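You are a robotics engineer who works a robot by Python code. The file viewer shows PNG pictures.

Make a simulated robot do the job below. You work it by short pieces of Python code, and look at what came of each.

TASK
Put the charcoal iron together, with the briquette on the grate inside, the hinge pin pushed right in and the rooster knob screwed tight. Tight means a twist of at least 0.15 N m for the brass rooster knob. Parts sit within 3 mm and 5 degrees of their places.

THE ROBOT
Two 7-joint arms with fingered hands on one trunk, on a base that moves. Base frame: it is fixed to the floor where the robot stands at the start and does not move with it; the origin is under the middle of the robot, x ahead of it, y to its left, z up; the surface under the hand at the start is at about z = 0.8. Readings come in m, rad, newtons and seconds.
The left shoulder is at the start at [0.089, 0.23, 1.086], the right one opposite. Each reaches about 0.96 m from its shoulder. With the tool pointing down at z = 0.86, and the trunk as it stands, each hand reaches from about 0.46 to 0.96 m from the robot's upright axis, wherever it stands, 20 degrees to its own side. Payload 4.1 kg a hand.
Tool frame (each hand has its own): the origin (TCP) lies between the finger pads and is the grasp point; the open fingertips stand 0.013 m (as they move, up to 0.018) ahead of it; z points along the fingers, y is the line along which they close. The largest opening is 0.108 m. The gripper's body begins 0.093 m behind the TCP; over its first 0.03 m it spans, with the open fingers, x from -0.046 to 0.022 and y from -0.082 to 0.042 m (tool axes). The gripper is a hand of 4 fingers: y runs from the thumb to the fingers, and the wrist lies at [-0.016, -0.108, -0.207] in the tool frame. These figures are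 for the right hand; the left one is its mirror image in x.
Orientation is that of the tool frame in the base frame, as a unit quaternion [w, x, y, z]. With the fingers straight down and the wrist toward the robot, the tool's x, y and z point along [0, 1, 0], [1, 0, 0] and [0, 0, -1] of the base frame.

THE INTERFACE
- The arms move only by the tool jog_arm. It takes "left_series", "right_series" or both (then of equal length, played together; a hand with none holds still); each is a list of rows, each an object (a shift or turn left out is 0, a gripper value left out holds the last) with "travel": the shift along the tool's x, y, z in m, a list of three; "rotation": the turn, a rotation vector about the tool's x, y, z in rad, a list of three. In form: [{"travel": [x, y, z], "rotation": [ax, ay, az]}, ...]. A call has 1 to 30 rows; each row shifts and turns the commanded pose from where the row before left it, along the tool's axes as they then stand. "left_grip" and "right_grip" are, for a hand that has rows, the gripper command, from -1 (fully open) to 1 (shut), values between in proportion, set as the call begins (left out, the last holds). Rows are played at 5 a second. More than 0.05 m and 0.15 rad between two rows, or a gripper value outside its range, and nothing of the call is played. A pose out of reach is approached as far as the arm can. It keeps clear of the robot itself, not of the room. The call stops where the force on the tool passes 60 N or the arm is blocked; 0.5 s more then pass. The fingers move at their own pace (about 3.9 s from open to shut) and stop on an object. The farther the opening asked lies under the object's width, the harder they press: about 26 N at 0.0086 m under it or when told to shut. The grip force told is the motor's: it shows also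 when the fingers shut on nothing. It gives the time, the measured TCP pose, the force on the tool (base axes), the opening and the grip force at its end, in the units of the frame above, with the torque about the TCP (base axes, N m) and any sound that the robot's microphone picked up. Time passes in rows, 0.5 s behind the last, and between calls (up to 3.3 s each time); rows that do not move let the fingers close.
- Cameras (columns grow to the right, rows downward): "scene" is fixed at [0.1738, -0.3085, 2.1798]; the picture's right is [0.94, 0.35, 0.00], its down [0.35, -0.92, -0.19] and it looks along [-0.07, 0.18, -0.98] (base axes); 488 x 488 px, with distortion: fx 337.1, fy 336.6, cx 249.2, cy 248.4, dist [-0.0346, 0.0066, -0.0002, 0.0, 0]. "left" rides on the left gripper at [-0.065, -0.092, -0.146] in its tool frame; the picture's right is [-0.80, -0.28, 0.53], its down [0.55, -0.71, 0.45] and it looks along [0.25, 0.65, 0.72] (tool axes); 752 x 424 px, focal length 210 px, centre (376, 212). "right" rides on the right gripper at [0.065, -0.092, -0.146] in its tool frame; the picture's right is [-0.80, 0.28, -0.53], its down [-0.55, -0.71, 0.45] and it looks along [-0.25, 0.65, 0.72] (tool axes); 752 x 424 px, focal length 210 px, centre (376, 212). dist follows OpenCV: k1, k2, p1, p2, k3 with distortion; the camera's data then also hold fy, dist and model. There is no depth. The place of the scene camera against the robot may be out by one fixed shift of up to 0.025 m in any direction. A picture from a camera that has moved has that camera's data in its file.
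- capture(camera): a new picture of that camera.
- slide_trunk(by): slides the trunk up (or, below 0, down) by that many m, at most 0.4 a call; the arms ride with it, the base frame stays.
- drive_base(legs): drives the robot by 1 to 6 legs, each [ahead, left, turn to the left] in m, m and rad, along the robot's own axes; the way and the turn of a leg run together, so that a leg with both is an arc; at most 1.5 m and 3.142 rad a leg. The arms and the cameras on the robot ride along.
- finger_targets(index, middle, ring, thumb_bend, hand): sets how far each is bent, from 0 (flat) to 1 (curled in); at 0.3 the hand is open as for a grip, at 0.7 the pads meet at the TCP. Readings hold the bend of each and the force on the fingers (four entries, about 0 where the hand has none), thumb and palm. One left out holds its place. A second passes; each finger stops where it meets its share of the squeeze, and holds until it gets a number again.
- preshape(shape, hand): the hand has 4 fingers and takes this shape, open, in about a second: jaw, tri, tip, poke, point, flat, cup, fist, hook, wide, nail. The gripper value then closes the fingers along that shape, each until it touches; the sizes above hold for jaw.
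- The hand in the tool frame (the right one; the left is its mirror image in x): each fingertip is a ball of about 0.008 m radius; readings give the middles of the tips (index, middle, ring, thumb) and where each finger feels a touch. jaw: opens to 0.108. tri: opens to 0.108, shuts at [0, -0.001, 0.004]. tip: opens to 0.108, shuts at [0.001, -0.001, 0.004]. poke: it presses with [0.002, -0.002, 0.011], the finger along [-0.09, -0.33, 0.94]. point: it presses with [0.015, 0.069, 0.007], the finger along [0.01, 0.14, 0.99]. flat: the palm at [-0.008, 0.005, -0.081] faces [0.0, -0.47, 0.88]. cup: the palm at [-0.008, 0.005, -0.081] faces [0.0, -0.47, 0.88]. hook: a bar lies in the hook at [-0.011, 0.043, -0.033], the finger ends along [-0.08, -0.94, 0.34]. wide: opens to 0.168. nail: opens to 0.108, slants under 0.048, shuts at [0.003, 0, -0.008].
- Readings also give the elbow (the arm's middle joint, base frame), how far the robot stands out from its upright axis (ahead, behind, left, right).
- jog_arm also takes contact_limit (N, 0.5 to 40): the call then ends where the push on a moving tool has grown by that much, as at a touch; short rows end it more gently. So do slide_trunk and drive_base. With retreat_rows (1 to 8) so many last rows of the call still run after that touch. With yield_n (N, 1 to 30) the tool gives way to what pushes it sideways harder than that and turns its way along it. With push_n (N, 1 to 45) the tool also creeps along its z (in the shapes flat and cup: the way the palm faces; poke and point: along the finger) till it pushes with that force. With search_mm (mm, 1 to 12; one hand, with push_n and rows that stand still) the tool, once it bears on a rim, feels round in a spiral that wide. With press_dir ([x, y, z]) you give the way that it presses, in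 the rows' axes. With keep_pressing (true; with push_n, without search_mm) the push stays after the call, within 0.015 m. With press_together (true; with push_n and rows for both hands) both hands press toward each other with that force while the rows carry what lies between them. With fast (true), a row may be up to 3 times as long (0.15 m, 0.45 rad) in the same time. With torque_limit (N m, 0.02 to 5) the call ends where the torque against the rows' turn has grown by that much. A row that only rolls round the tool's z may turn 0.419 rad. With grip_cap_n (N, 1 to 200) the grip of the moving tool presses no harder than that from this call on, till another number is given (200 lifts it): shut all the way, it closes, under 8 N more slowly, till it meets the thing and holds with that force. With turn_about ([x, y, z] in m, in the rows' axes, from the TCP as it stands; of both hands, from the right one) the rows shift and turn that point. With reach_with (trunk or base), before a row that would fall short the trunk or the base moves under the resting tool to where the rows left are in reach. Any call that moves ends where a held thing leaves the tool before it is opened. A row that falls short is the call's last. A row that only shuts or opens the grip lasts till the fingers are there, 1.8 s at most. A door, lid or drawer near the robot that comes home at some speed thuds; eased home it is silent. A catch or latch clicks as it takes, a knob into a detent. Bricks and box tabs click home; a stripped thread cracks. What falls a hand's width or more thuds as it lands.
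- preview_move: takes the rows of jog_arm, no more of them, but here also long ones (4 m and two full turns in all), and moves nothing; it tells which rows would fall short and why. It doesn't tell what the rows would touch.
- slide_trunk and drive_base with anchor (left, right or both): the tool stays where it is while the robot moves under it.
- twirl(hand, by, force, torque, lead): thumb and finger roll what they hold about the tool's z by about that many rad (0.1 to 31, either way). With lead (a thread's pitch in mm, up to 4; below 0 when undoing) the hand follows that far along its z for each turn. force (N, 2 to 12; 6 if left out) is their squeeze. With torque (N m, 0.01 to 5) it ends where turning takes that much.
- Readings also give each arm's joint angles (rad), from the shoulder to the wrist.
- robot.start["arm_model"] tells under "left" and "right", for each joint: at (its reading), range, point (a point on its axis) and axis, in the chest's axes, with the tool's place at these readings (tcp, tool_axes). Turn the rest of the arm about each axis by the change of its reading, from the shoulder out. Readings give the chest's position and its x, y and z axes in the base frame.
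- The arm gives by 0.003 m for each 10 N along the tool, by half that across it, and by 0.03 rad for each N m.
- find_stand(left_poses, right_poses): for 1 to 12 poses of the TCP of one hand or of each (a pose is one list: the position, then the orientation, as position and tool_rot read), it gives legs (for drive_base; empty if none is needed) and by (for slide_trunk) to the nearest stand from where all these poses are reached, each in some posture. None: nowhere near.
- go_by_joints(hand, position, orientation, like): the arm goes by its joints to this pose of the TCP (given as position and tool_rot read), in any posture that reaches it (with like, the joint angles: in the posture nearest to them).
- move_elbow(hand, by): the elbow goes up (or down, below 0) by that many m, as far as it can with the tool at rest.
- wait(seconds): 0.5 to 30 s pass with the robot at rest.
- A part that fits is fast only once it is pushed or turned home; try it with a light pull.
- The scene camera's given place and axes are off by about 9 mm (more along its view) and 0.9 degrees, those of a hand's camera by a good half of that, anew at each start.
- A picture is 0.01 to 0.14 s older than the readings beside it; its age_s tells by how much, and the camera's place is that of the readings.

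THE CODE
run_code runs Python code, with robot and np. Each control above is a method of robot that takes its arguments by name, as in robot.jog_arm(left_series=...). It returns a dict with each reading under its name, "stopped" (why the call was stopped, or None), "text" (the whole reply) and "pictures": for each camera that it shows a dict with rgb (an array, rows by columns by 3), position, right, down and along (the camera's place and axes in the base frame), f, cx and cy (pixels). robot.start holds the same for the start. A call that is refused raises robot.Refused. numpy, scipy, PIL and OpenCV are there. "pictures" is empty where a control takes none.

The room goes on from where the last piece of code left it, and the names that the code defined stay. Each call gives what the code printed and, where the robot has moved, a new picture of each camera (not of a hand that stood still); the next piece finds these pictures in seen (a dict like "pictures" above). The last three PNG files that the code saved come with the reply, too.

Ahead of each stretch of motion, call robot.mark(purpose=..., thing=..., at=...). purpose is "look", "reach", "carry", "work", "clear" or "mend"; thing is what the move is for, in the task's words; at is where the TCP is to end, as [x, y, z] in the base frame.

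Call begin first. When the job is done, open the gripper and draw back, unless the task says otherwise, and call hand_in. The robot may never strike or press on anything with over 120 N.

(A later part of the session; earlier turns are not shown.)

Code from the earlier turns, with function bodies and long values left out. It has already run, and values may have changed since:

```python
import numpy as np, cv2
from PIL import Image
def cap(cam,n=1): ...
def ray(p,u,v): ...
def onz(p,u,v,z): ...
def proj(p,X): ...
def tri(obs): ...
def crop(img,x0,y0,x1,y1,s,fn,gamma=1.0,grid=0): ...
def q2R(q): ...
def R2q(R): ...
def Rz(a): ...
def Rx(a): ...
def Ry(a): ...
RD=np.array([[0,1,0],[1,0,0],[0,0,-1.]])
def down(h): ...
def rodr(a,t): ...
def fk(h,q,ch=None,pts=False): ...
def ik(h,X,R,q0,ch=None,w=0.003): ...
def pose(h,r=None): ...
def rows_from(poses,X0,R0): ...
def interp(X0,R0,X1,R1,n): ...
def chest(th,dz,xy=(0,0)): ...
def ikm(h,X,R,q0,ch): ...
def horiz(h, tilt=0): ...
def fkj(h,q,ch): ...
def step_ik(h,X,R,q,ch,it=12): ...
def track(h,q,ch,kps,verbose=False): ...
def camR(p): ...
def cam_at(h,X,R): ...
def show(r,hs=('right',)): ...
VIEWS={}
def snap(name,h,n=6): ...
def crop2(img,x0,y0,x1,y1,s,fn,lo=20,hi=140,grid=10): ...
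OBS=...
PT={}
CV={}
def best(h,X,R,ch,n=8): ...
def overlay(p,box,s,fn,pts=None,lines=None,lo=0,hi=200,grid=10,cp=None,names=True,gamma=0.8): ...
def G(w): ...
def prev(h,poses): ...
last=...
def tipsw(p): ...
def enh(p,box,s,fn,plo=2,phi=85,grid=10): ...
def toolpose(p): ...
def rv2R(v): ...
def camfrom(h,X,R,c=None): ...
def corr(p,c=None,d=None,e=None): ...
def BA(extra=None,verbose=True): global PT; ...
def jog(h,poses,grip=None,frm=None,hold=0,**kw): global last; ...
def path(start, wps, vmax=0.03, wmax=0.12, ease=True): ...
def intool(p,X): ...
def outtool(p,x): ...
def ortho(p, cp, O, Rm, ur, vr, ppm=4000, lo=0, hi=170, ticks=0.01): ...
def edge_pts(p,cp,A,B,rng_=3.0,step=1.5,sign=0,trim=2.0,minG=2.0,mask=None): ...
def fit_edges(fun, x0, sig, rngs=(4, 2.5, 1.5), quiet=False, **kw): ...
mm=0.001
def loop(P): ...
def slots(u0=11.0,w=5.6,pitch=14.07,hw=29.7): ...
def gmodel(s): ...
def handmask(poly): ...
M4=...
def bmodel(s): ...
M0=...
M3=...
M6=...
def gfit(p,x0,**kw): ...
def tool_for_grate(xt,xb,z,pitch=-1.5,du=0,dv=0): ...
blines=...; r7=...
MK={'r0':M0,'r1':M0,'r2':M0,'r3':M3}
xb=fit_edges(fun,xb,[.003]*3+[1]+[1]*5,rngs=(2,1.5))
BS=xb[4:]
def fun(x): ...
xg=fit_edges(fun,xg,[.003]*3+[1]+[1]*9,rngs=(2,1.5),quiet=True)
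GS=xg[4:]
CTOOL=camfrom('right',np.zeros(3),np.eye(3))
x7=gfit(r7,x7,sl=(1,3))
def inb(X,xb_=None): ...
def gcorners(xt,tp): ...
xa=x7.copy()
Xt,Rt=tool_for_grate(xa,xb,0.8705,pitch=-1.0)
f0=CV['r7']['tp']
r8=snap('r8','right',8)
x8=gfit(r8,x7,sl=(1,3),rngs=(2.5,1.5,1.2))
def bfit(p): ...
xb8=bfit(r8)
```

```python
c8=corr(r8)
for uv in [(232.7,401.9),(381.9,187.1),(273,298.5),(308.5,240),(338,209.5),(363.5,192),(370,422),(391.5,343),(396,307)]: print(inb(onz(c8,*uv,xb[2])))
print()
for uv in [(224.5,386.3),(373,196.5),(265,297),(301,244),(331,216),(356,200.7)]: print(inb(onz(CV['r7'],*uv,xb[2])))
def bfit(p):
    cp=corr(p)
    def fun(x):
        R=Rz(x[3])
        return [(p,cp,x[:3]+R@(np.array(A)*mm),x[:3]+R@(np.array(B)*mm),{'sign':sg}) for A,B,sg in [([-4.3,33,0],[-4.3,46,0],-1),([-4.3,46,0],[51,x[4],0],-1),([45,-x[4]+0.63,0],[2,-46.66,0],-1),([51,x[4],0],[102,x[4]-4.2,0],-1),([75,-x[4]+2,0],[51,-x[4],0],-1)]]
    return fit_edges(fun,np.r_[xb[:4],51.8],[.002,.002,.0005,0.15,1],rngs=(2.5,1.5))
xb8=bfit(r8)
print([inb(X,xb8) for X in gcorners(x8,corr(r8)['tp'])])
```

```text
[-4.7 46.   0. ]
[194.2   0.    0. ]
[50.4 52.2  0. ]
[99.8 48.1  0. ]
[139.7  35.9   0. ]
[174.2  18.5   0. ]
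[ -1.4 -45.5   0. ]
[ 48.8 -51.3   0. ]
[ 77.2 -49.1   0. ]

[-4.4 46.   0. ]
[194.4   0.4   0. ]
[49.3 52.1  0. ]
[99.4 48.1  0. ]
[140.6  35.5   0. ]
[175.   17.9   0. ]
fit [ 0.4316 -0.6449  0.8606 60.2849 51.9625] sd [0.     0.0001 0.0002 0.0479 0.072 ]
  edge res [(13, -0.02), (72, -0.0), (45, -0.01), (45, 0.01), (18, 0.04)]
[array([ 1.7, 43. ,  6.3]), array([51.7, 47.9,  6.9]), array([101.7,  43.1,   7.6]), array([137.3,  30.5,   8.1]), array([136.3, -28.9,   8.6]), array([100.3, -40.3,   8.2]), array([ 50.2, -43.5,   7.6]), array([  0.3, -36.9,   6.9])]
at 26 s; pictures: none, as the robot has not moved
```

```python
f0=corr(r8)['tp']
Xt,Rt=tool_for_grate(x8,xb8,0.8675,pitch=-0.8,du=0.0001)
print(Xt-f0[0])
jog('right',[(Xt,Rt),(Xt-[0,0,0.001],Rt)]+[(Xt-[0,0,d],Rt) for d in (0.004,0.008,0.012,0.017,0.022,0.027,0.032,0.037,0.041,0.044,0.047,0.049,0.051,0.053,0.055)],frm=f0,contact_limit=5)
r9=snap('r9','right',8)
x9=gfit(r9,x8,sl=(1,3),rngs=(3,2,1.2))
print([inb(X,xb8) for X in gcorners(x9,corr(r9)['tp'])])
overlay(r9,(200,160,460,424),4,'a.png',{'btip':PT['btip']},blines(xb8),hi=150)
```

```text
[ 0.0013 -0.0008 -0.001 ]
t 29.3 stopped stopped in row 12 (right hand): the force on the tool changed by as much as was asked; the commanded pose now lies on the row's line, as far along as the tool got
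right [ 0.4831 -0.5598  0.8499] y [ 0.564  0.822 -0.084] z [-0.059 -0.061 -0.996] F [0.7, -0.3, -2.2] T [0.16, -0.1, 0.01] w 0.0047 gf 25.9 ff [10.6, 20.6, 0.1, 0.1, 25.4, 0.0] q [1.147, 0.796, -1.084, 1.29, 1.831, -1.189, -0.976] elb [0.1078, -0.585, 1.121]
  right_touch [[0.0105, 0.003, 0.0042], [-0.0062, 0.0049, 0.0041], None, [0.0019, -0.0084, 0.0027]]
  right joints allow a turn about the tool's z of [4.014, -0.873]
  stopped in row 12 (right hand) the force on the tool changed by as much as was asked; the commanded pose now lies on the row's line, as far along as the tool got
fit [ 0.0015 -0.0008  0.0173 -0.0923  0.0058 -0.0828] sd [0.     0.     0.0001 0.0017 0.0018 0.0006]
  edge res [None, (43, 0.09), (19, -0.33), (11, 0.12), None, (18, 0.14), (54, -0.03), (69, 0.06), (54, -0.2), (46, -0.62), (51, -0.22), (51, -0.34), (48, -0.22), (49, -0.27), (45, -0.09), (46, -0.19), (35, -0.24), (44, -0.08), (18, -0.14), (20, -0.16)]
[array([  0.1,  39.5, -27.9]), array([ 50.1,  45.3, -27.2]), array([100.1,  41.4, -26.8]), array([135.9,  29.4, -26.6]), array([135.9, -30.1, -27.9]), array([100.1, -42.1, -28.6]), array([ 50.1, -46.1, -29.3]), array([  0.1, -40.3, -29.7])]
at 29 s; pictures: scene, right, a.png
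```

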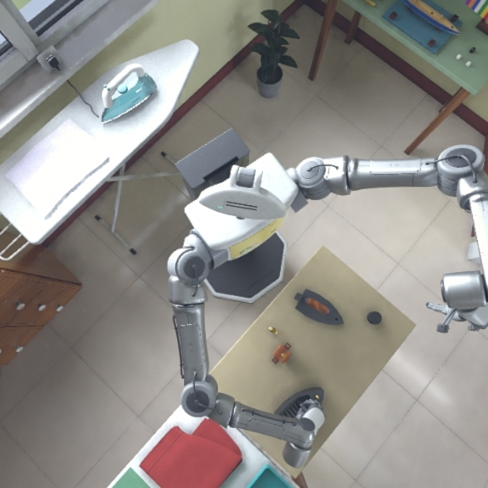

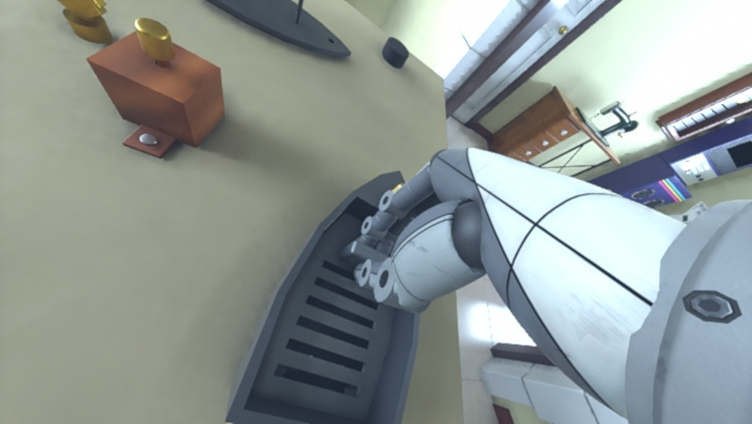

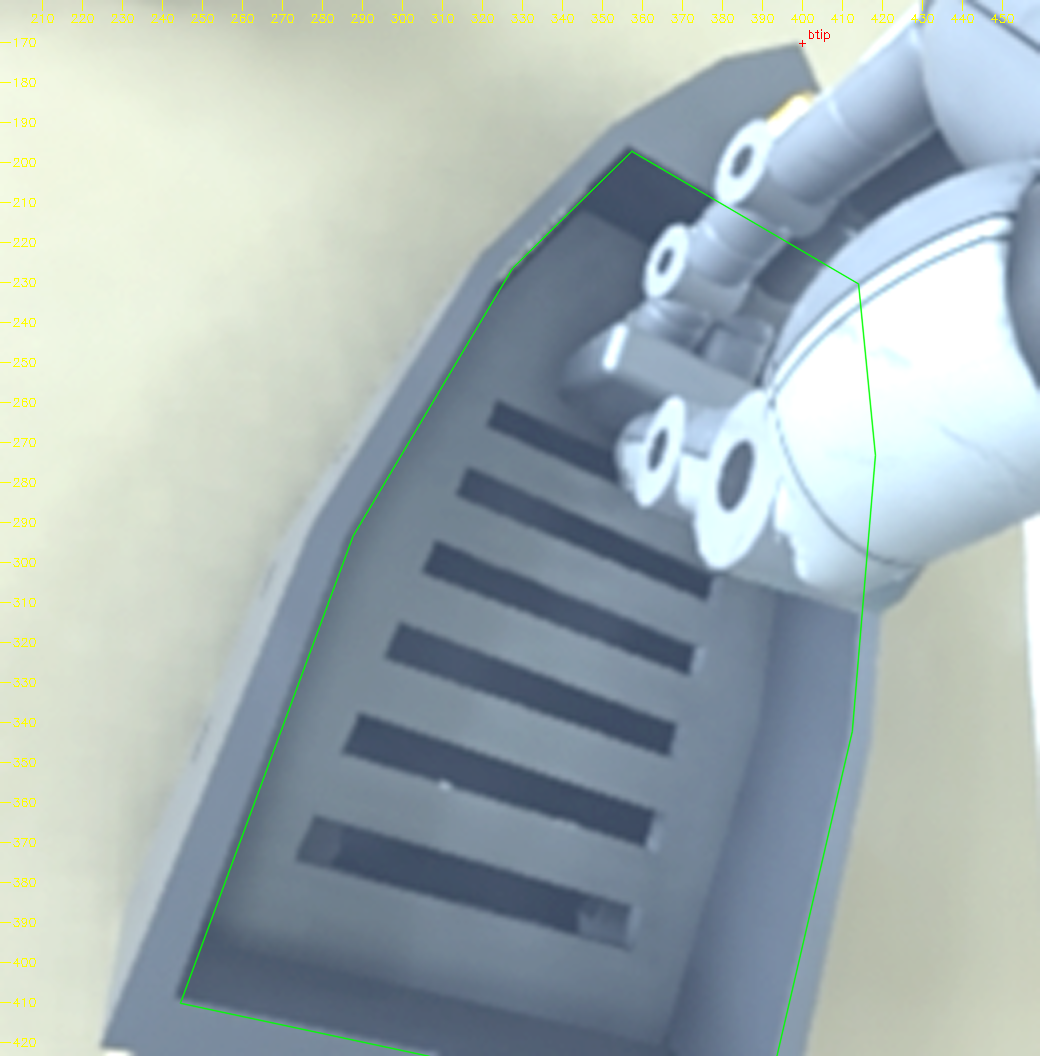

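```python
def onplane(cp,u,v,P0,n):
    o,d=ray(cp,u,v);return o+d*((np.array(P0)-o)@n)/(d@n)
print('DIP',onplane(CTOOL,366,225,[0.018,0,0],np.array([1,0,0])),'PIP',onplane(CTOOL,385,200,[0.018,0,0],np.array([1,0,0])))
f0=corr(r9)['tp'];piv=np.array([0,-0.001,0.003]);Pw=f0[0]+f0[1]@piv;ax=Rz(60.25)@[0,1,0];uu=Rz(60.25)@[1,0,0]
P=[]
for a,d in [(2.5,0),(5,0.001),(7,0.003),(9,0.0055),(11,0.008),(12.5,0.010),(13.5,0.012),(14,0.0135),(14,0.015),(14,0.0165)]:
    R=rodr(ax,-np.radians(a))@f0[1];P.append((Pw-[0,0,d]+uu*0.0003-R@piv,R))
jog('right',P,frm=f0,contact_limit=7)
r10=snap('r10','right',8)
overlay(r10,(200,140,480,424),4,'a.png',{'btip':PT['btip']},blines(xb8),hi=150)
print(last['right_fingertips'])
```

```text
DIP [ 0.018   0.0181 -0.0084] PIP [ 0.018   0.0339 -0.0292]
t 31.8 stopped stopped in row 10 (right hand): the force on the tool changed by as much as was asked; the commanded pose now lies on the row's line, as far along as the tool got
right [ 0.4815 -0.5607  0.8397] y [0.554 0.819 0.15 ] z [ 0.059  0.14  -0.988] F [1.2, -1.1, -0.9] T [-0.03, -0.02, 0.17] w 0.0065 gf 26.1 ff [12.0, 14.8, 0.1, 0.0, 26.3, 0.0] q [1.052, 0.773, -0.932, 1.157, 1.998, -1.22, -1.192] elb [0.0955, -0.5813, 1.0921]
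  right_touch [[0.0097, 0.0058, 0.0043], [-0.0128, 0.0064, 0.0042], None, [0.0013, -0.0066, 0.0029]]
  right joints allow a turn about the tool's z of [4.014, -0.524]
  stopped in row 10 (right hand) the force on the tool changed by as much as was asked; the commanded pose now lies on the row's line, as far along as the tool got
[[0.0103, 0.0096, 0.0055], [-0.0137, 0.011, 0.005], [-0.0273, -0.0038, -0.0704], [0.0008, -0.0118, 0.0026]]
at 32 s; pictures: scene, right, a.png
```

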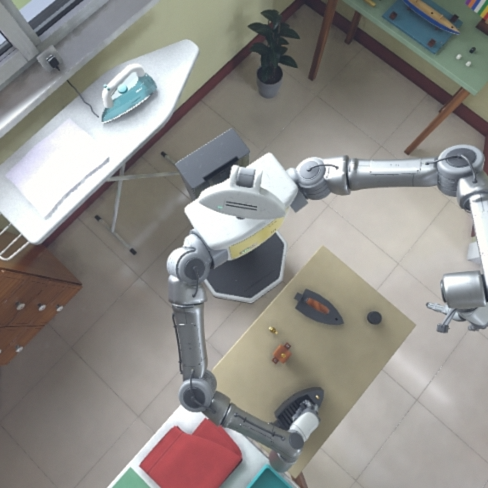

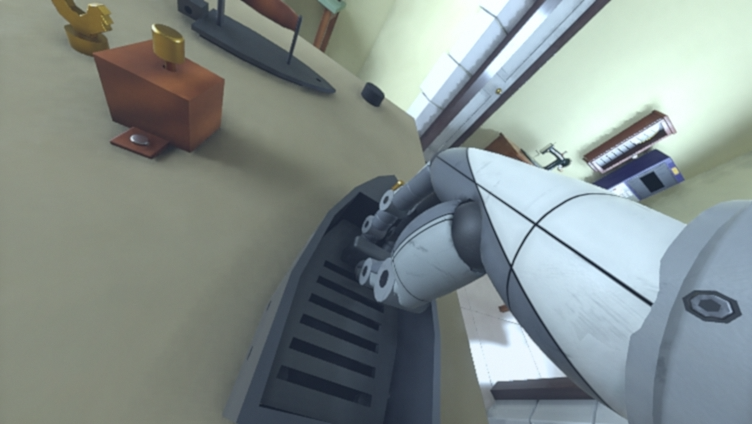

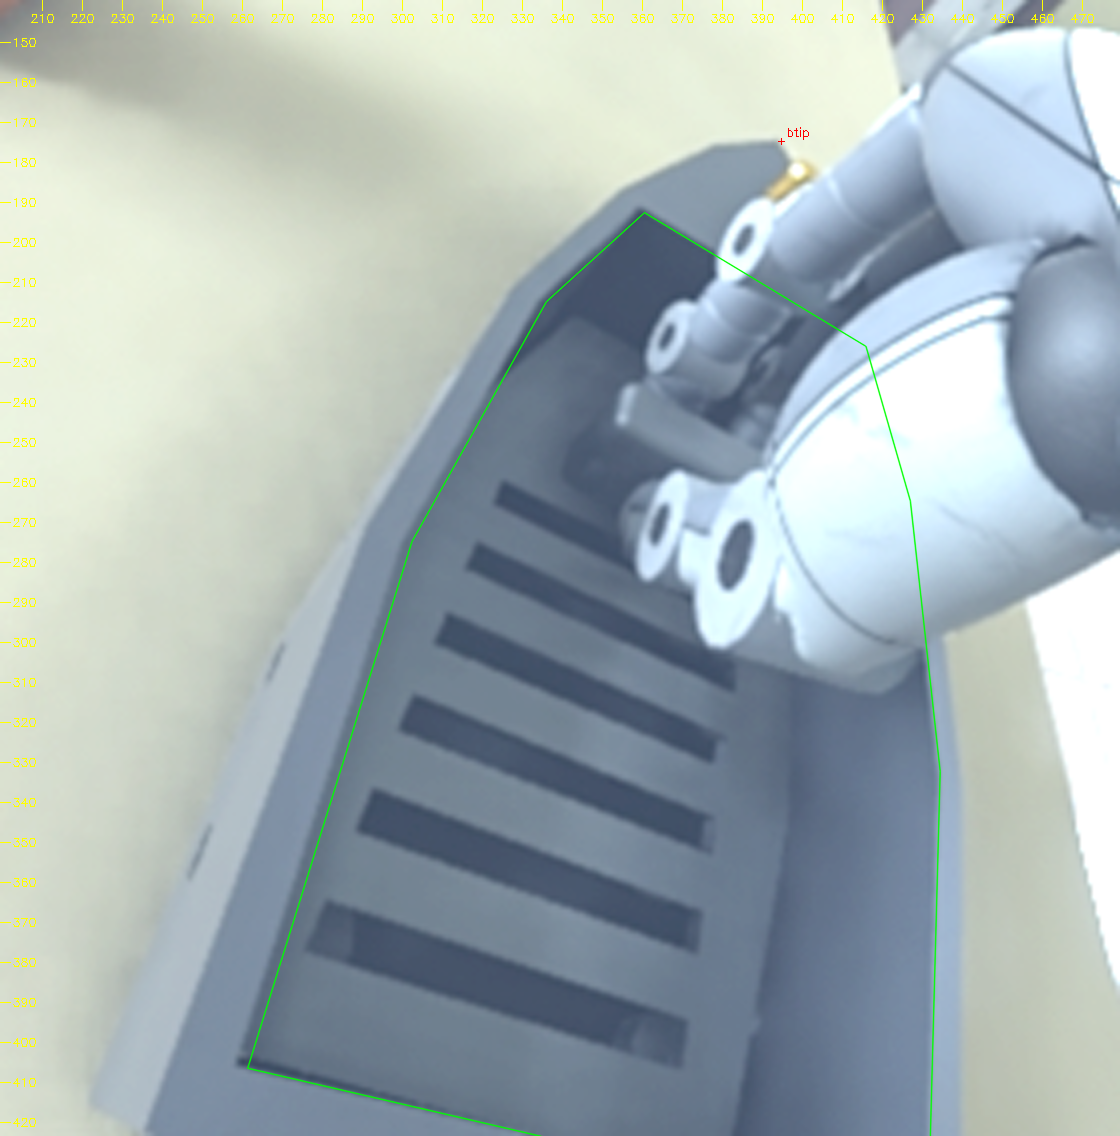

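```python
def gfit_w(p,xb_,x0=(0.0008,0,-0.040,0,0,0),mask=M6,rngs=(3,2,1.2)):
    cp=corr(p)
    def tf(x):
        R=Rz(xb_[3]);c=np.array([0.068,0,0]);return lambda A: xb_[:3]+R@(x[:3]+c+rv2R(x[3:])@(A-c))
    def fun(x):
        T=tf(x);return [(p,cp,T(A),T(B),{'mask':mask}) for i,(A,B) in enumerate(gmodel(GS)) if (i>=8 and (i-8)%4 in (0,1,3)) or i in (2,3,5,6)]
    x=fit_edges(fun,x0,[.001,.001,.003,.05,.05,.02],rngs=rngs)
    print([inb(tf(x)(A),xb_) for A,B in gmodel(GS)[:8]]);return x
gfit_w(r10,xb8)
```

```text
fit [ 0.0007  0.0008 -0.0377  0.0005  0.001  -0.0279] sd [0.     0.0001 0.0001 0.0021 0.0018 0.0009]
  edge res [(15, 0.38), (11, 0.03), (10, 0.22), (48, 0.02), (7, -0.09), (57, -0.65), (63, -0.35), (5, 0.04), (57, -0.46), (58, -0.27), (4, 0.01), (53, -0.33), (54, -0.24), (3, 0.12), (49, -0.27), (50, -0.19), (3, 0.04), (34, -0.22), (47, -0.14), (2, 0.03), (18, -0.03), (19, -0.34)]
[array([  1.9,  42.6, -37.6]), array([ 52. ,  47. , -37.6]), array([101.9,  41.6, -37.7]), array([137.4,  28.6, -37.7]), array([135.7, -30.8, -37.7]), array([ 99.6, -41.8, -37.7]), array([ 49.5, -44.4, -37.7]), array([ -0.4, -37.2, -37.6])]
at 32 s; pictures: none, as the robot has not moved
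```

```python
for nm,pts in [('open108',[(353,327),(384,294),(382,194),(395.5,183)]),('open41',[(359,297),(383,293),(373,209),(391.5,186.5)]),('shut',[(364,272),(383,279),(366,225),(385,200)])]:
    print(nm,[onplane(CTOOL,u,v,[x,0,0],np.array([1,0,0])) for (u,v),x in zip(pts,(0.009,0.011,0.018,0.018))])
ims=[ortho(VIEWS[v],CV[v],[0.6423,-0.1471,z],np.eye(3),(-0.05,0.05),(-0.05,0.05),lo=10,hi=150) for z in (0.827,0.8005) for v in ('l0','r0','r7')]
Image.fromarray(np.vstack([np.hstack(ims[:3]),np.hstack(ims[3:])])).save('a.png')
```

```text
open108 [array([ 0.009 , -0.0588, -0.029 ]), array([ 0.011 , -0.0459, -0.0553]), array([ 0.018 ,  0.0513, -0.0164]), array([ 0.018 ,  0.0483, -0.0379])]
open41 [array([ 0.009 , -0.0415, -0.0233]), array([ 0.011 , -0.0452, -0.0541]), array([ 0.018 ,  0.0367, -0.009 ]), array([ 0.018 ,  0.0487, -0.0322])]
shut [array([ 0.009 , -0.0229, -0.0172]), array([ 0.011 , -0.0369, -0.0501]), array([ 0.018 ,  0.0181, -0.0084]), array([ 0.018 ,  0.0339, -0.0292])]
at 32 s; pictures: a.png
```

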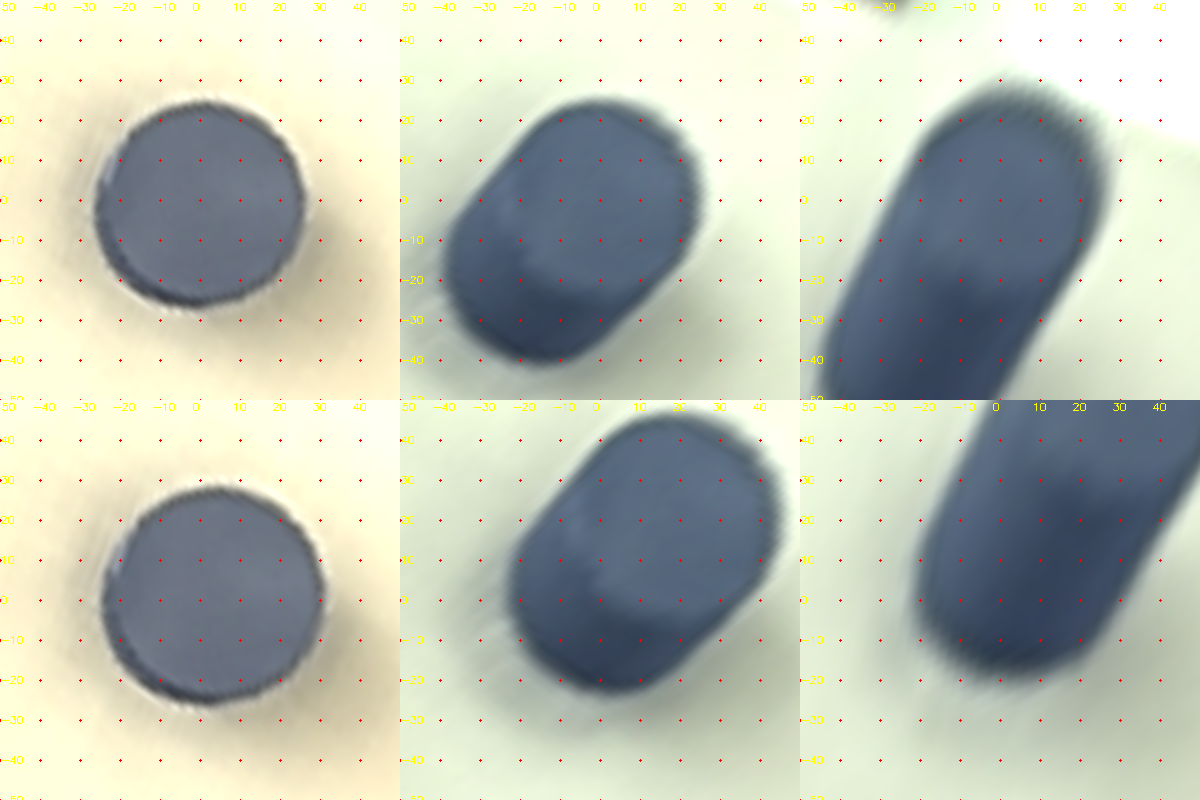

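```python
robot.mark(purpose='clear',thing='grate',at=[0.482,-0.56,0.90])
jog('right',[],G(0.019),hold=3)
print(last['right_fingertips'])
if last['right_grip_width']>0.013:
    X0,R0=pose('right')
    jog('right',[(X0+[0,0,0.006],R0),(X0+[0,0,0.016],R0),(X0+[0,0,0.03],R0),(X0+[0.001,0.003,0.048],R0),(X0+[0.004,0.012,0.062],R0)])
    r11=snap('r11','right',8)
    gfit_w(r11,xb8,(0.0008,0,-0.038,0,0,0))
    overlay(r11,(200,160,460,424),4,'a.png',{'btip':PT['btip']},blines(xb8),hi=150)
```

```text
t 33.7 stopped None
right [ 0.4818 -0.5622  0.8394] y [0.562 0.812 0.156] z [ 0.061  0.148 -0.987] F [-0.3, -3.9, 1.0] T [0.07, -0.04, -0.08] w 0.0213 gf 0.1 ff [0.0, 3.1, 0.0, 0.0, 0.0, 0.0] q [1.049, 0.773, -0.927, 1.152, 2.002, -1.22, -1.19] elb [0.0968, -0.5796, 1.0883]
  left_mean force [-0.11, -0.26, -0.02]
  right_mean force [-0.09, -1.05, 0.37]
  right_touch [None, [-0.0067, 0.0466, -0.0127], None, None]
  right joints allow a turn about the tool's z of [4.014, -0.524]
[[0.0087, 0.0169, 0.0041], [-0.0076, 0.0159, 0.0039], [-0.027, -0.0066, -0.0603], [0.0007, -0.0178, 0.0037]]
t 35.2 stopped None
right [ 0.4877 -0.5466  0.9015] y [0.559 0.815 0.153] z [ 0.059  0.144 -0.988] F [-0.1, -0.1, 0.0] T [-0.04, 0.01, 0.02] w 0.0184 gf 0.1 ff [0.1, 0.0, 0.1, 0.0, 0.1, 0.0] q [1.098, 0.829, -0.906, 1.279, 2.0, -1.236, -1.056] elb [0.0892, -0.5896, 1.1151]
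  right joints allow a turn about the tool's z of [3.84, -0.873]
fit [ 0.0014 -0.     -0.0384  0.0022  0.0011 -0.0219] sd [0.     0.0001 0.0001 0.0029 0.0023 0.0008]
  edge res [(14, 0.12), (25, 0.01), (24, 0.11), (31, -0.05), (6, -0.08), (46, -0.36), (18, -0.49), (5, -0.01), (47, -0.3), (49, -0.37), (4, -0.04), (44, -0.28), (46, -0.3), (3, 0.05), (42, -0.21), (43, -0.26), (2, 0.02), (39, -0.17), (40, -0.2), (2, 0.05), (37, -0.23), (38, -0.18)]
[array([  2.3,  41.4, -38.3]), array([ 52.4,  46.1, -38.3]), array([102.3,  41. , -38.4]), array([137.9,  28.2, -38.5]), array([136.6, -31.3, -38.6]), array([100.5, -42.5, -38.6]), array([ 50.4, -45.4, -38.5]), array([  0.5, -38.5, -38.5])]
at 35 s; pictures: scene, right, a.png
```

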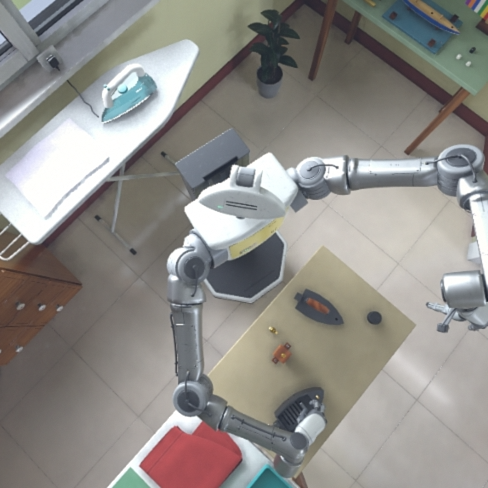

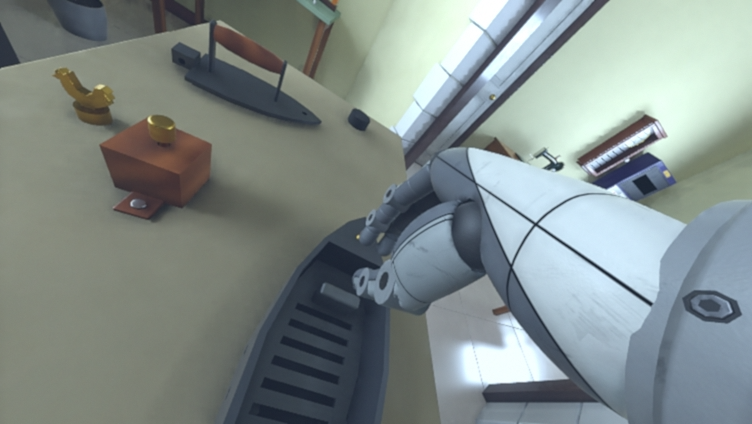

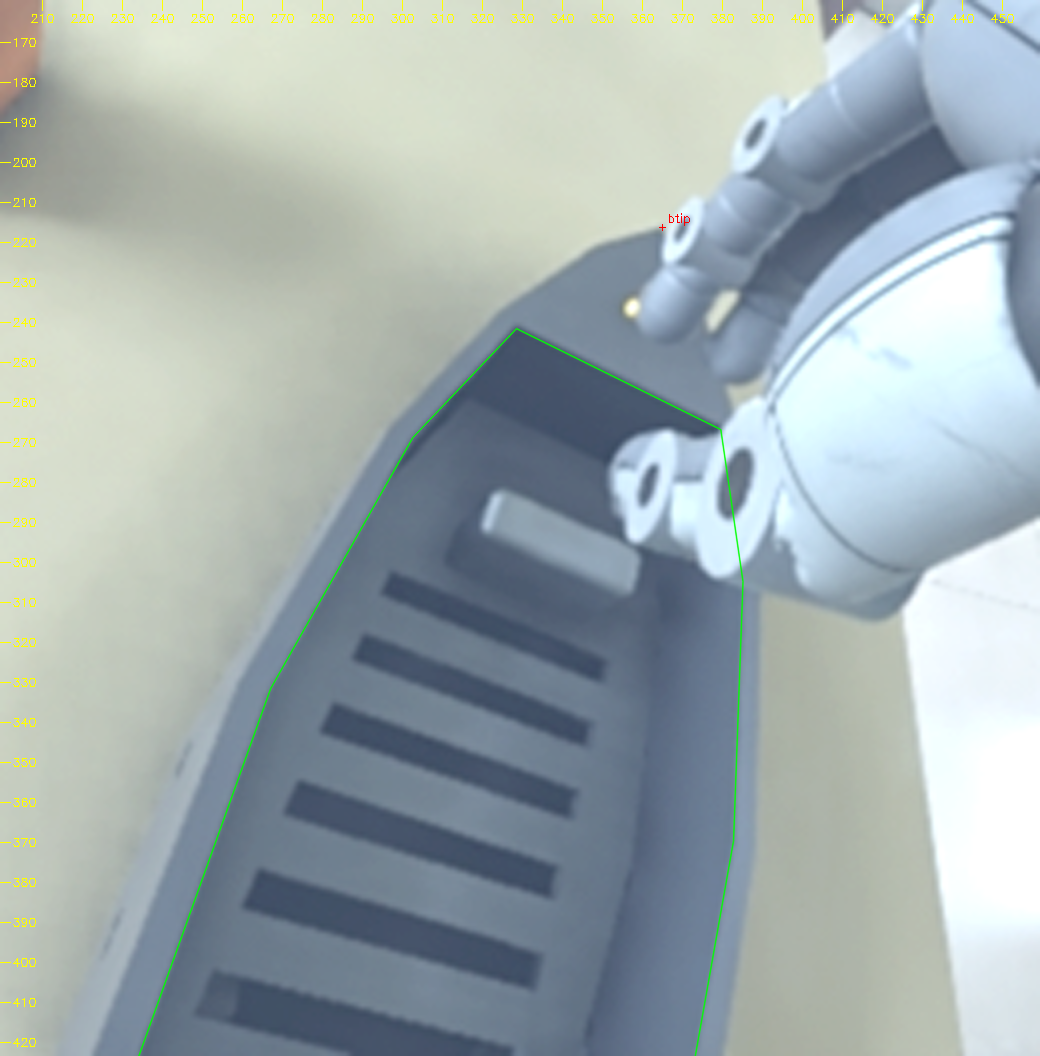

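```python
Xq=np.array([0.6432,-0.1465,0.822])
robot.mark(purpose='reach',thing='briquette',at=Xq.tolist())
W=[([0.56,-0.36,0.935],down(38)),([0.635,-0.165,0.90],down(23)),(Xq+[0,0,0.04],down(21.5))]
if prev('right',path(pose('right'),W,0.04)):
    last=robot.preshape(shape='tip',hand='right')
    jog('right',path(pose('right'),W,0.04),G(0.072))
    r12=snap('r12','right',8);print(last['right_fingertips'])
    def circ(c,r,R=np.eye(3),n=36): return [np.array(c)+R@[r*np.cos(t),r*np.sin(t),0] for t in np.linspace(0,2*np.pi,n+1)]
    overlay(r12,(270,190,430,350),6,'a.png',tipsw(r12),[circ([Xq[0],Xq[1],0.826],0.025),circ([Xq[0],Xq[1],0.8005],0.025)])
```

```text
every row is in reach
right fingertips at the last pose, as now bent (base frame): [[0.655, -0.133, 0.859], [0.663, -0.15, 0.859], [0.646, -0.176, 0.923], [0.626, -0.156, 0.859]]
t 40.0 stopped None
right [ 0.6415 -0.1485  0.8588] y [0.929 0.371 0.002] z [ 0.004 -0.005 -1.   ] F [-1.0, 0.8, -0.2] T [0.0, 0.0, -0.01] w 0.0744 gf 0.1 ff [0.0, 0.0, 0.0, 0.0, 0.0, 0.1] q [1.29, 0.178, -1.356, 1.456, 0.867, -0.942, 0.695] elb [0.2738, -0.4105, 1.0833]
  right joints allow a turn about the tool's z of [1.396, -1.222]
[[0.0004, 0.044, 0.0059], [-0.0088, -0.0035, -0.051], [-0.0271, -0.0069, -0.0591], [-0.0049, -0.0437, 0.0033]]
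at 40 s; pictures: scene, right, a.png
```

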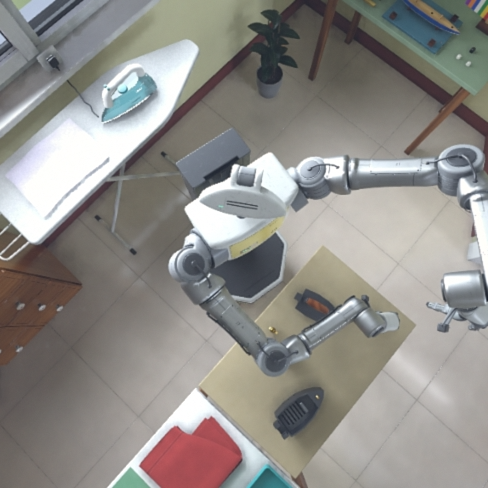

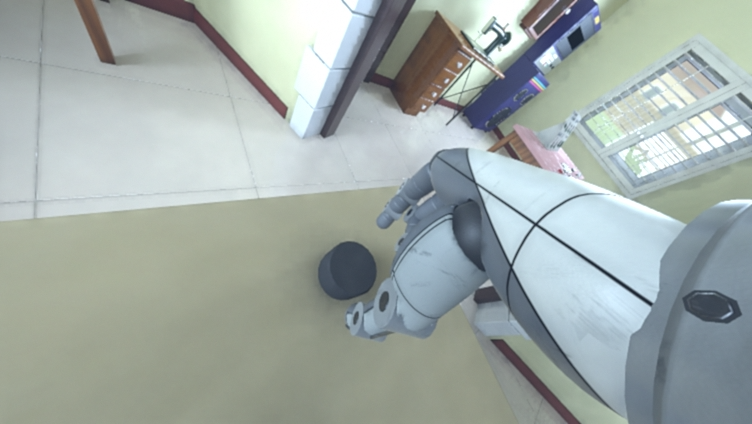

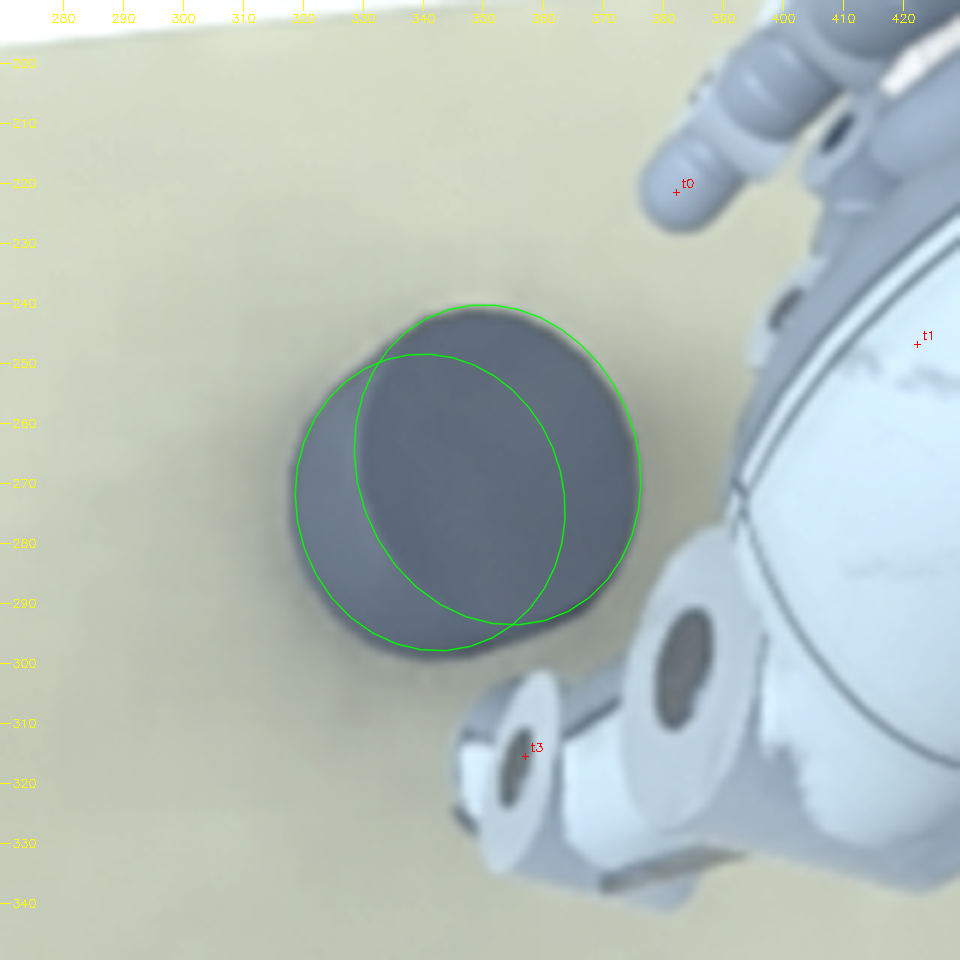

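```python
f0=corr(r12)['tp']
jog('right',interp(*f0,np.array([0.6417,-0.1458,0.8215]),down(21.5),4),G(0.064),frm=f0)
if not last['stopped']:
    jog('right',[],1.0,hold=3,grip_cap_n=8)
    print(last['right_fingertips'])
    r13=snap('r13','right',6)
    overlay(r13,(290,170,450,330),6,'a.png',tipsw(r13),[circ([0.6421,-0.1469,0.8255],0.025),circ([0.6421,-0.1469,0.8005],0.025)])
```

```text
t 41.2 stopped None
right [ 0.6418 -0.1457  0.8233] y [ 0.932  0.361 -0.002] z [-0.004  0.005 -1.   ] F [0.0, 0.4, -0.7] T [0.02, 0.01, -0.02] w 0.0667 gf 0.1 ff [0.0, 0.1, 0.0, 0.0, 0.1, 0.1] q [1.237, 0.147, -1.381, 1.395, 0.833, -0.899, 0.684] elb [0.2688, -0.3985, 1.062]
  right joints allow a turn about the tool's z of [1.396, -1.047]
t 43.5 stopped None
right [ 0.6418 -0.1459  0.8233] y [ 0.931  0.364 -0.003] z [-0.005  0.003 -1.   ] F [0.1, -0.9, -0.1] T [-0.02, -0.01, 0.04] w 0.042 gf 7.7 ff [7.5, 0.0, 0.0, 0.1, 7.4, 0.0] q [1.237, 0.147, -1.381, 1.396, 0.833, -0.899, 0.686] elb [0.2688, -0.3985, 1.062]
  left_mean force [0.08, 0.08, -0.04]
  right_mean force [0.07, -0.12, 0.15]
  right_touch [[0.0, 0.0208, 0.0053], None, None, [-0.003, -0.0277, 0.0026]]
  right joints allow a turn about the tool's z of [1.396, -1.047]
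[[-0.0003, 0.0272, 0.0044], [-0.0088, -0.0035, -0.0625], [-0.0265, -0.006, -0.069], [-0.003, -0.0347, 0.0032]]
at 43 s; pictures: scene, right, a.png
```

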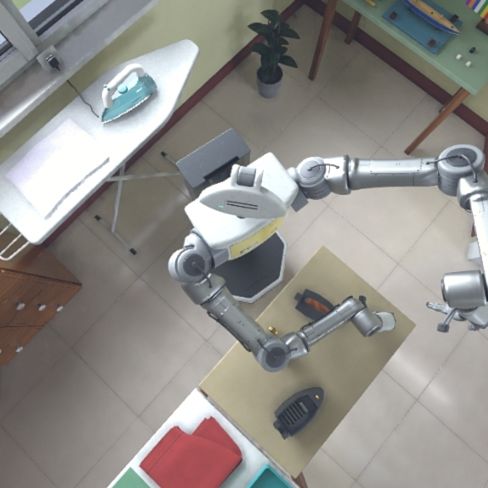

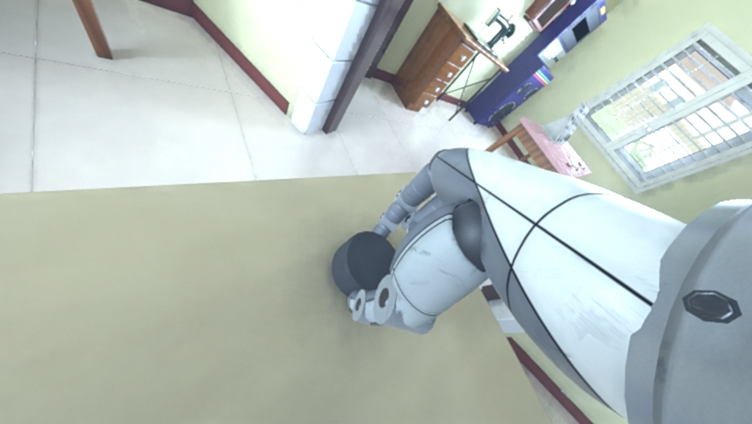

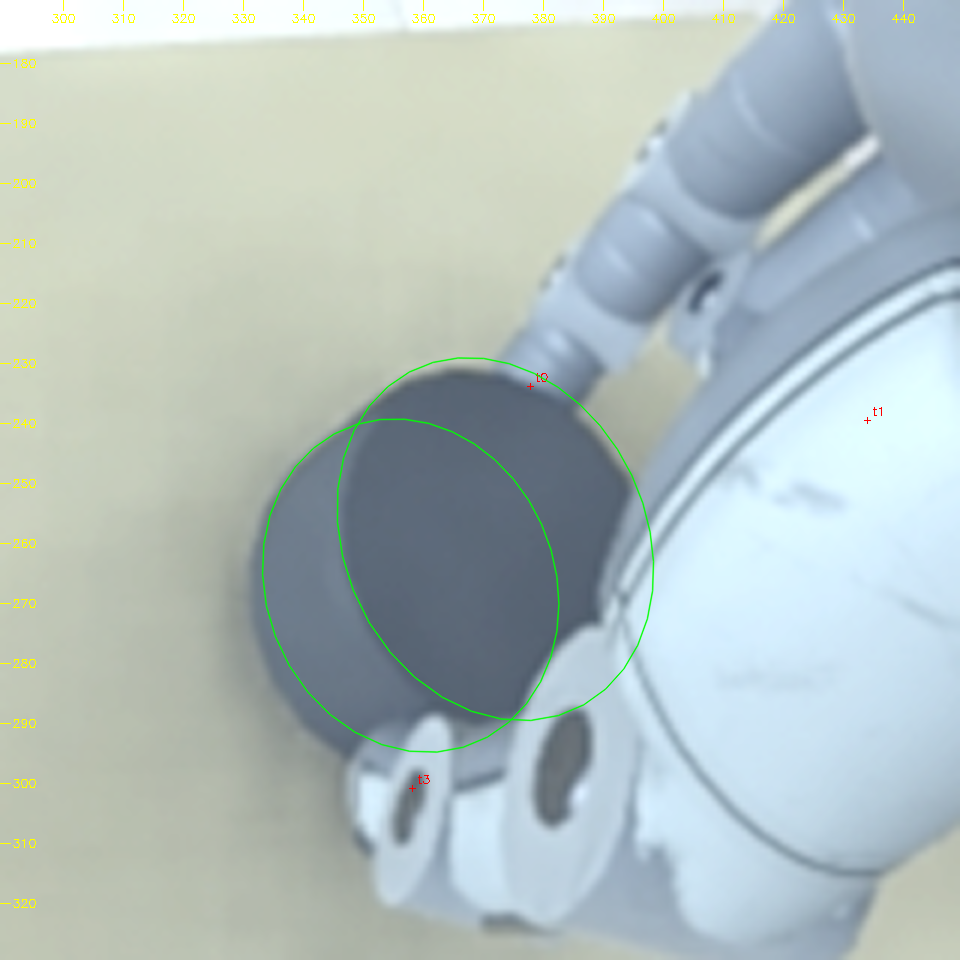

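```python
def outb(x,xb_=None):
    xb_=xb if xb_ is None else xb_;return xb_[:3]+Rz(xb_[3])@(np.array(x)*mm)
Rq=down(21.5);bq=np.array([-0.0012,-0.0033,0.0228])
Xp=outb([49.5,0,-38.4],xb8)-Rq@bq;print(Xp)
robot.mark(purpose='carry',thing='briquette',at=Xp.tolist())
f0=corr(r13)['tp']
W=[(f0[0]+[-0.002,-0.004,0.035],Rq),([0.58,-0.28,0.925],Rq),(Xp+[0.02,0.045,0.085],Rq),(Xp+[0,0,0.05],Rq)]
jog('right',path(f0,W,0.035),frm=f0)
r14=snap('r14','right',8);print(last['right_fingertips'])
tp=corr(r14)['tp']
overlay(r14,(260,140,460,350),5,'a.png',tipsw(r14),[circ(outtool(r14,bq),0.025),circ(outtool(r14,bq-[0,0,0.025]),0.025)]+blines(xb8),hi=160)
print(inb(outtool(r14,bq),xb8))
```

```text
[ 0.4588 -0.5995  0.845 ]
t 48.3 stopped None
right [ 0.4601 -0.6001  0.898 ] y [ 0.931  0.364 -0.002] z [-0.001 -0.002 -1.   ] F [0.6, 0.0, -0.7] T [-0.01, 0.02, 0.02] w 0.042 gf 8.0 ff [7.0, 0.0, 0.0, 0.1, 7.1, 0.1] q [1.11, 1.056, -1.143, 1.623, 1.604, -0.836, -0.248] elb [0.0209, -0.617, 1.1535]
  right_touch [[0.0001, 0.0204, 0.0047], None, None, [-0.0017, -0.0276, 0.0024]]
  right joints allow a turn about the tool's z of [3.142, -1.396]
[[-0.0003, 0.0272, 0.0044], [-0.0096, -0.0019, -0.0625], [-0.0275, -0.0048, -0.0704], [-0.003, -0.0347, 0.0032]]
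[49.2 -1.2 14.3]
at 48 s; pictures: scene, right, a.png
```

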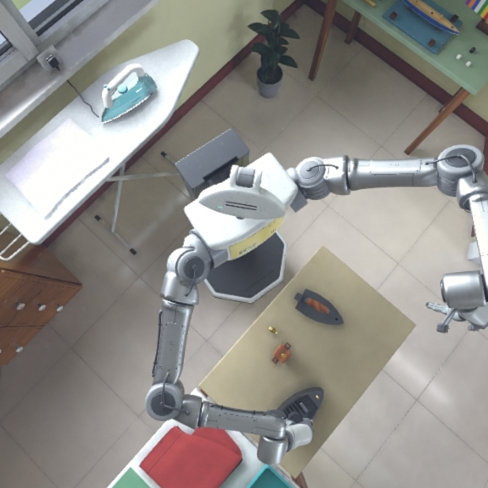

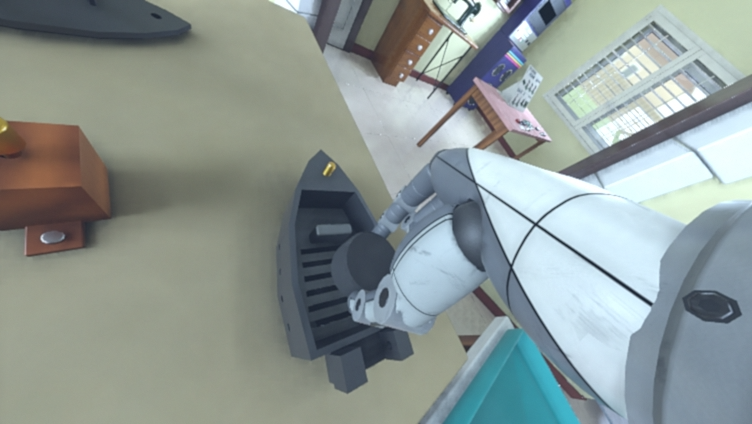

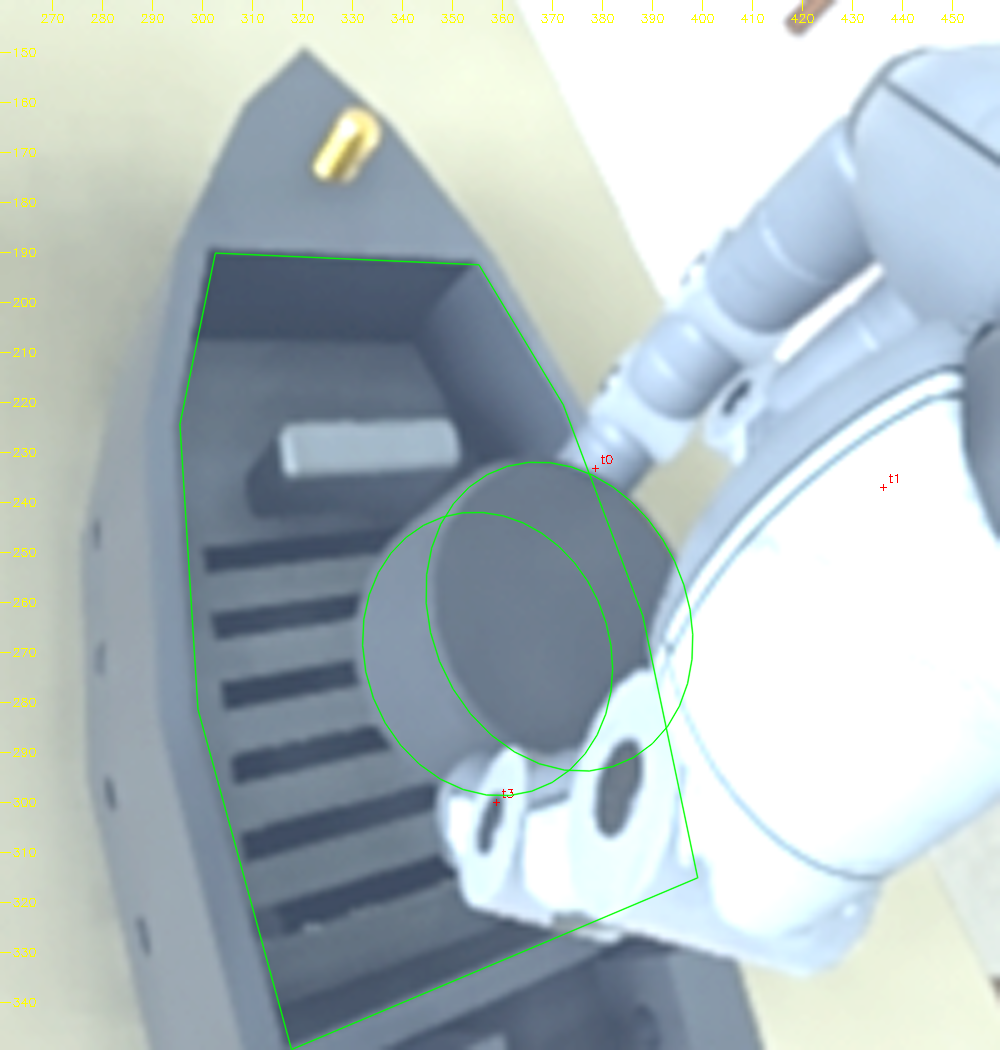

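```python
f0=corr(r14)['tp'];Xt=Xp+Rz(60.25)@[0.0003,0.0003,0]
jog('right',[(Xt+[0,0,d],Rq) for d in (0.048,0.043,0.038,0.033,0.028,0.023,0.018,0.013,0.009,0.006,0.0035,0.0015,0,-0.0015,-0.003,-0.0045)],frm=f0,contact_limit=3)
r15=snap('r15','right',8);print(last['right_fingertips'])
overlay(r15,(260,110,480,400),4,'a.png',tipsw(r15),[circ(outtool(r15,bq),0.025),circ(outtool(r15,bq-[0,0,0.025]),0.025)]+blines(xb8),hi=160)
print(inb(outtool(r15,bq),xb8))
enh(r14,(285,315,425,400),9,'b.png',1,60)
```

```text
t 51.7 stopped stopped in row 14 (right hand): the force on the tool changed by as much as was asked; the commanded pose now lies on the row's line, as far along as the tool got
right [ 0.4596 -0.5983  0.8452] y [ 0.931  0.364 -0.002] z [-0.001 -0.002 -1.   ] F [-0.7, 0.4, 1.0] T [-0.03, 0.0, -0.03] w 0.0427 gf 8.6 ff [7.3, 0.0, 0.0, 0.0, 7.3, 0.0] q [1.056, 1.012, -1.183, 1.585, 1.56, -0.761, -0.269] elb [0.0246, -0.6128, 1.1306]
  right_touch [[0.0002, 0.0207, 0.005], None, None, [-0.0019, -0.0281, 0.0031]]
  right joints allow a turn about the tool's z of [3.316, -1.396]
  stopped in row 14 (right hand) the force on the tool changed by as much as was asked; the commanded pose now lies on the row's line, as far along as the tool got
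[[-0.0003, 0.0272, 0.0044], [-0.0096, -0.0019, -0.0625], [-0.0275, -0.0048, -0.0704], [-0.003, -0.0347, 0.0032]]
[ 51.3   0.6 -38.4]
[31. 38. 51.] [130. 138. 126.]
at 52 s; pictures: scene, right, a.png, b.png
```

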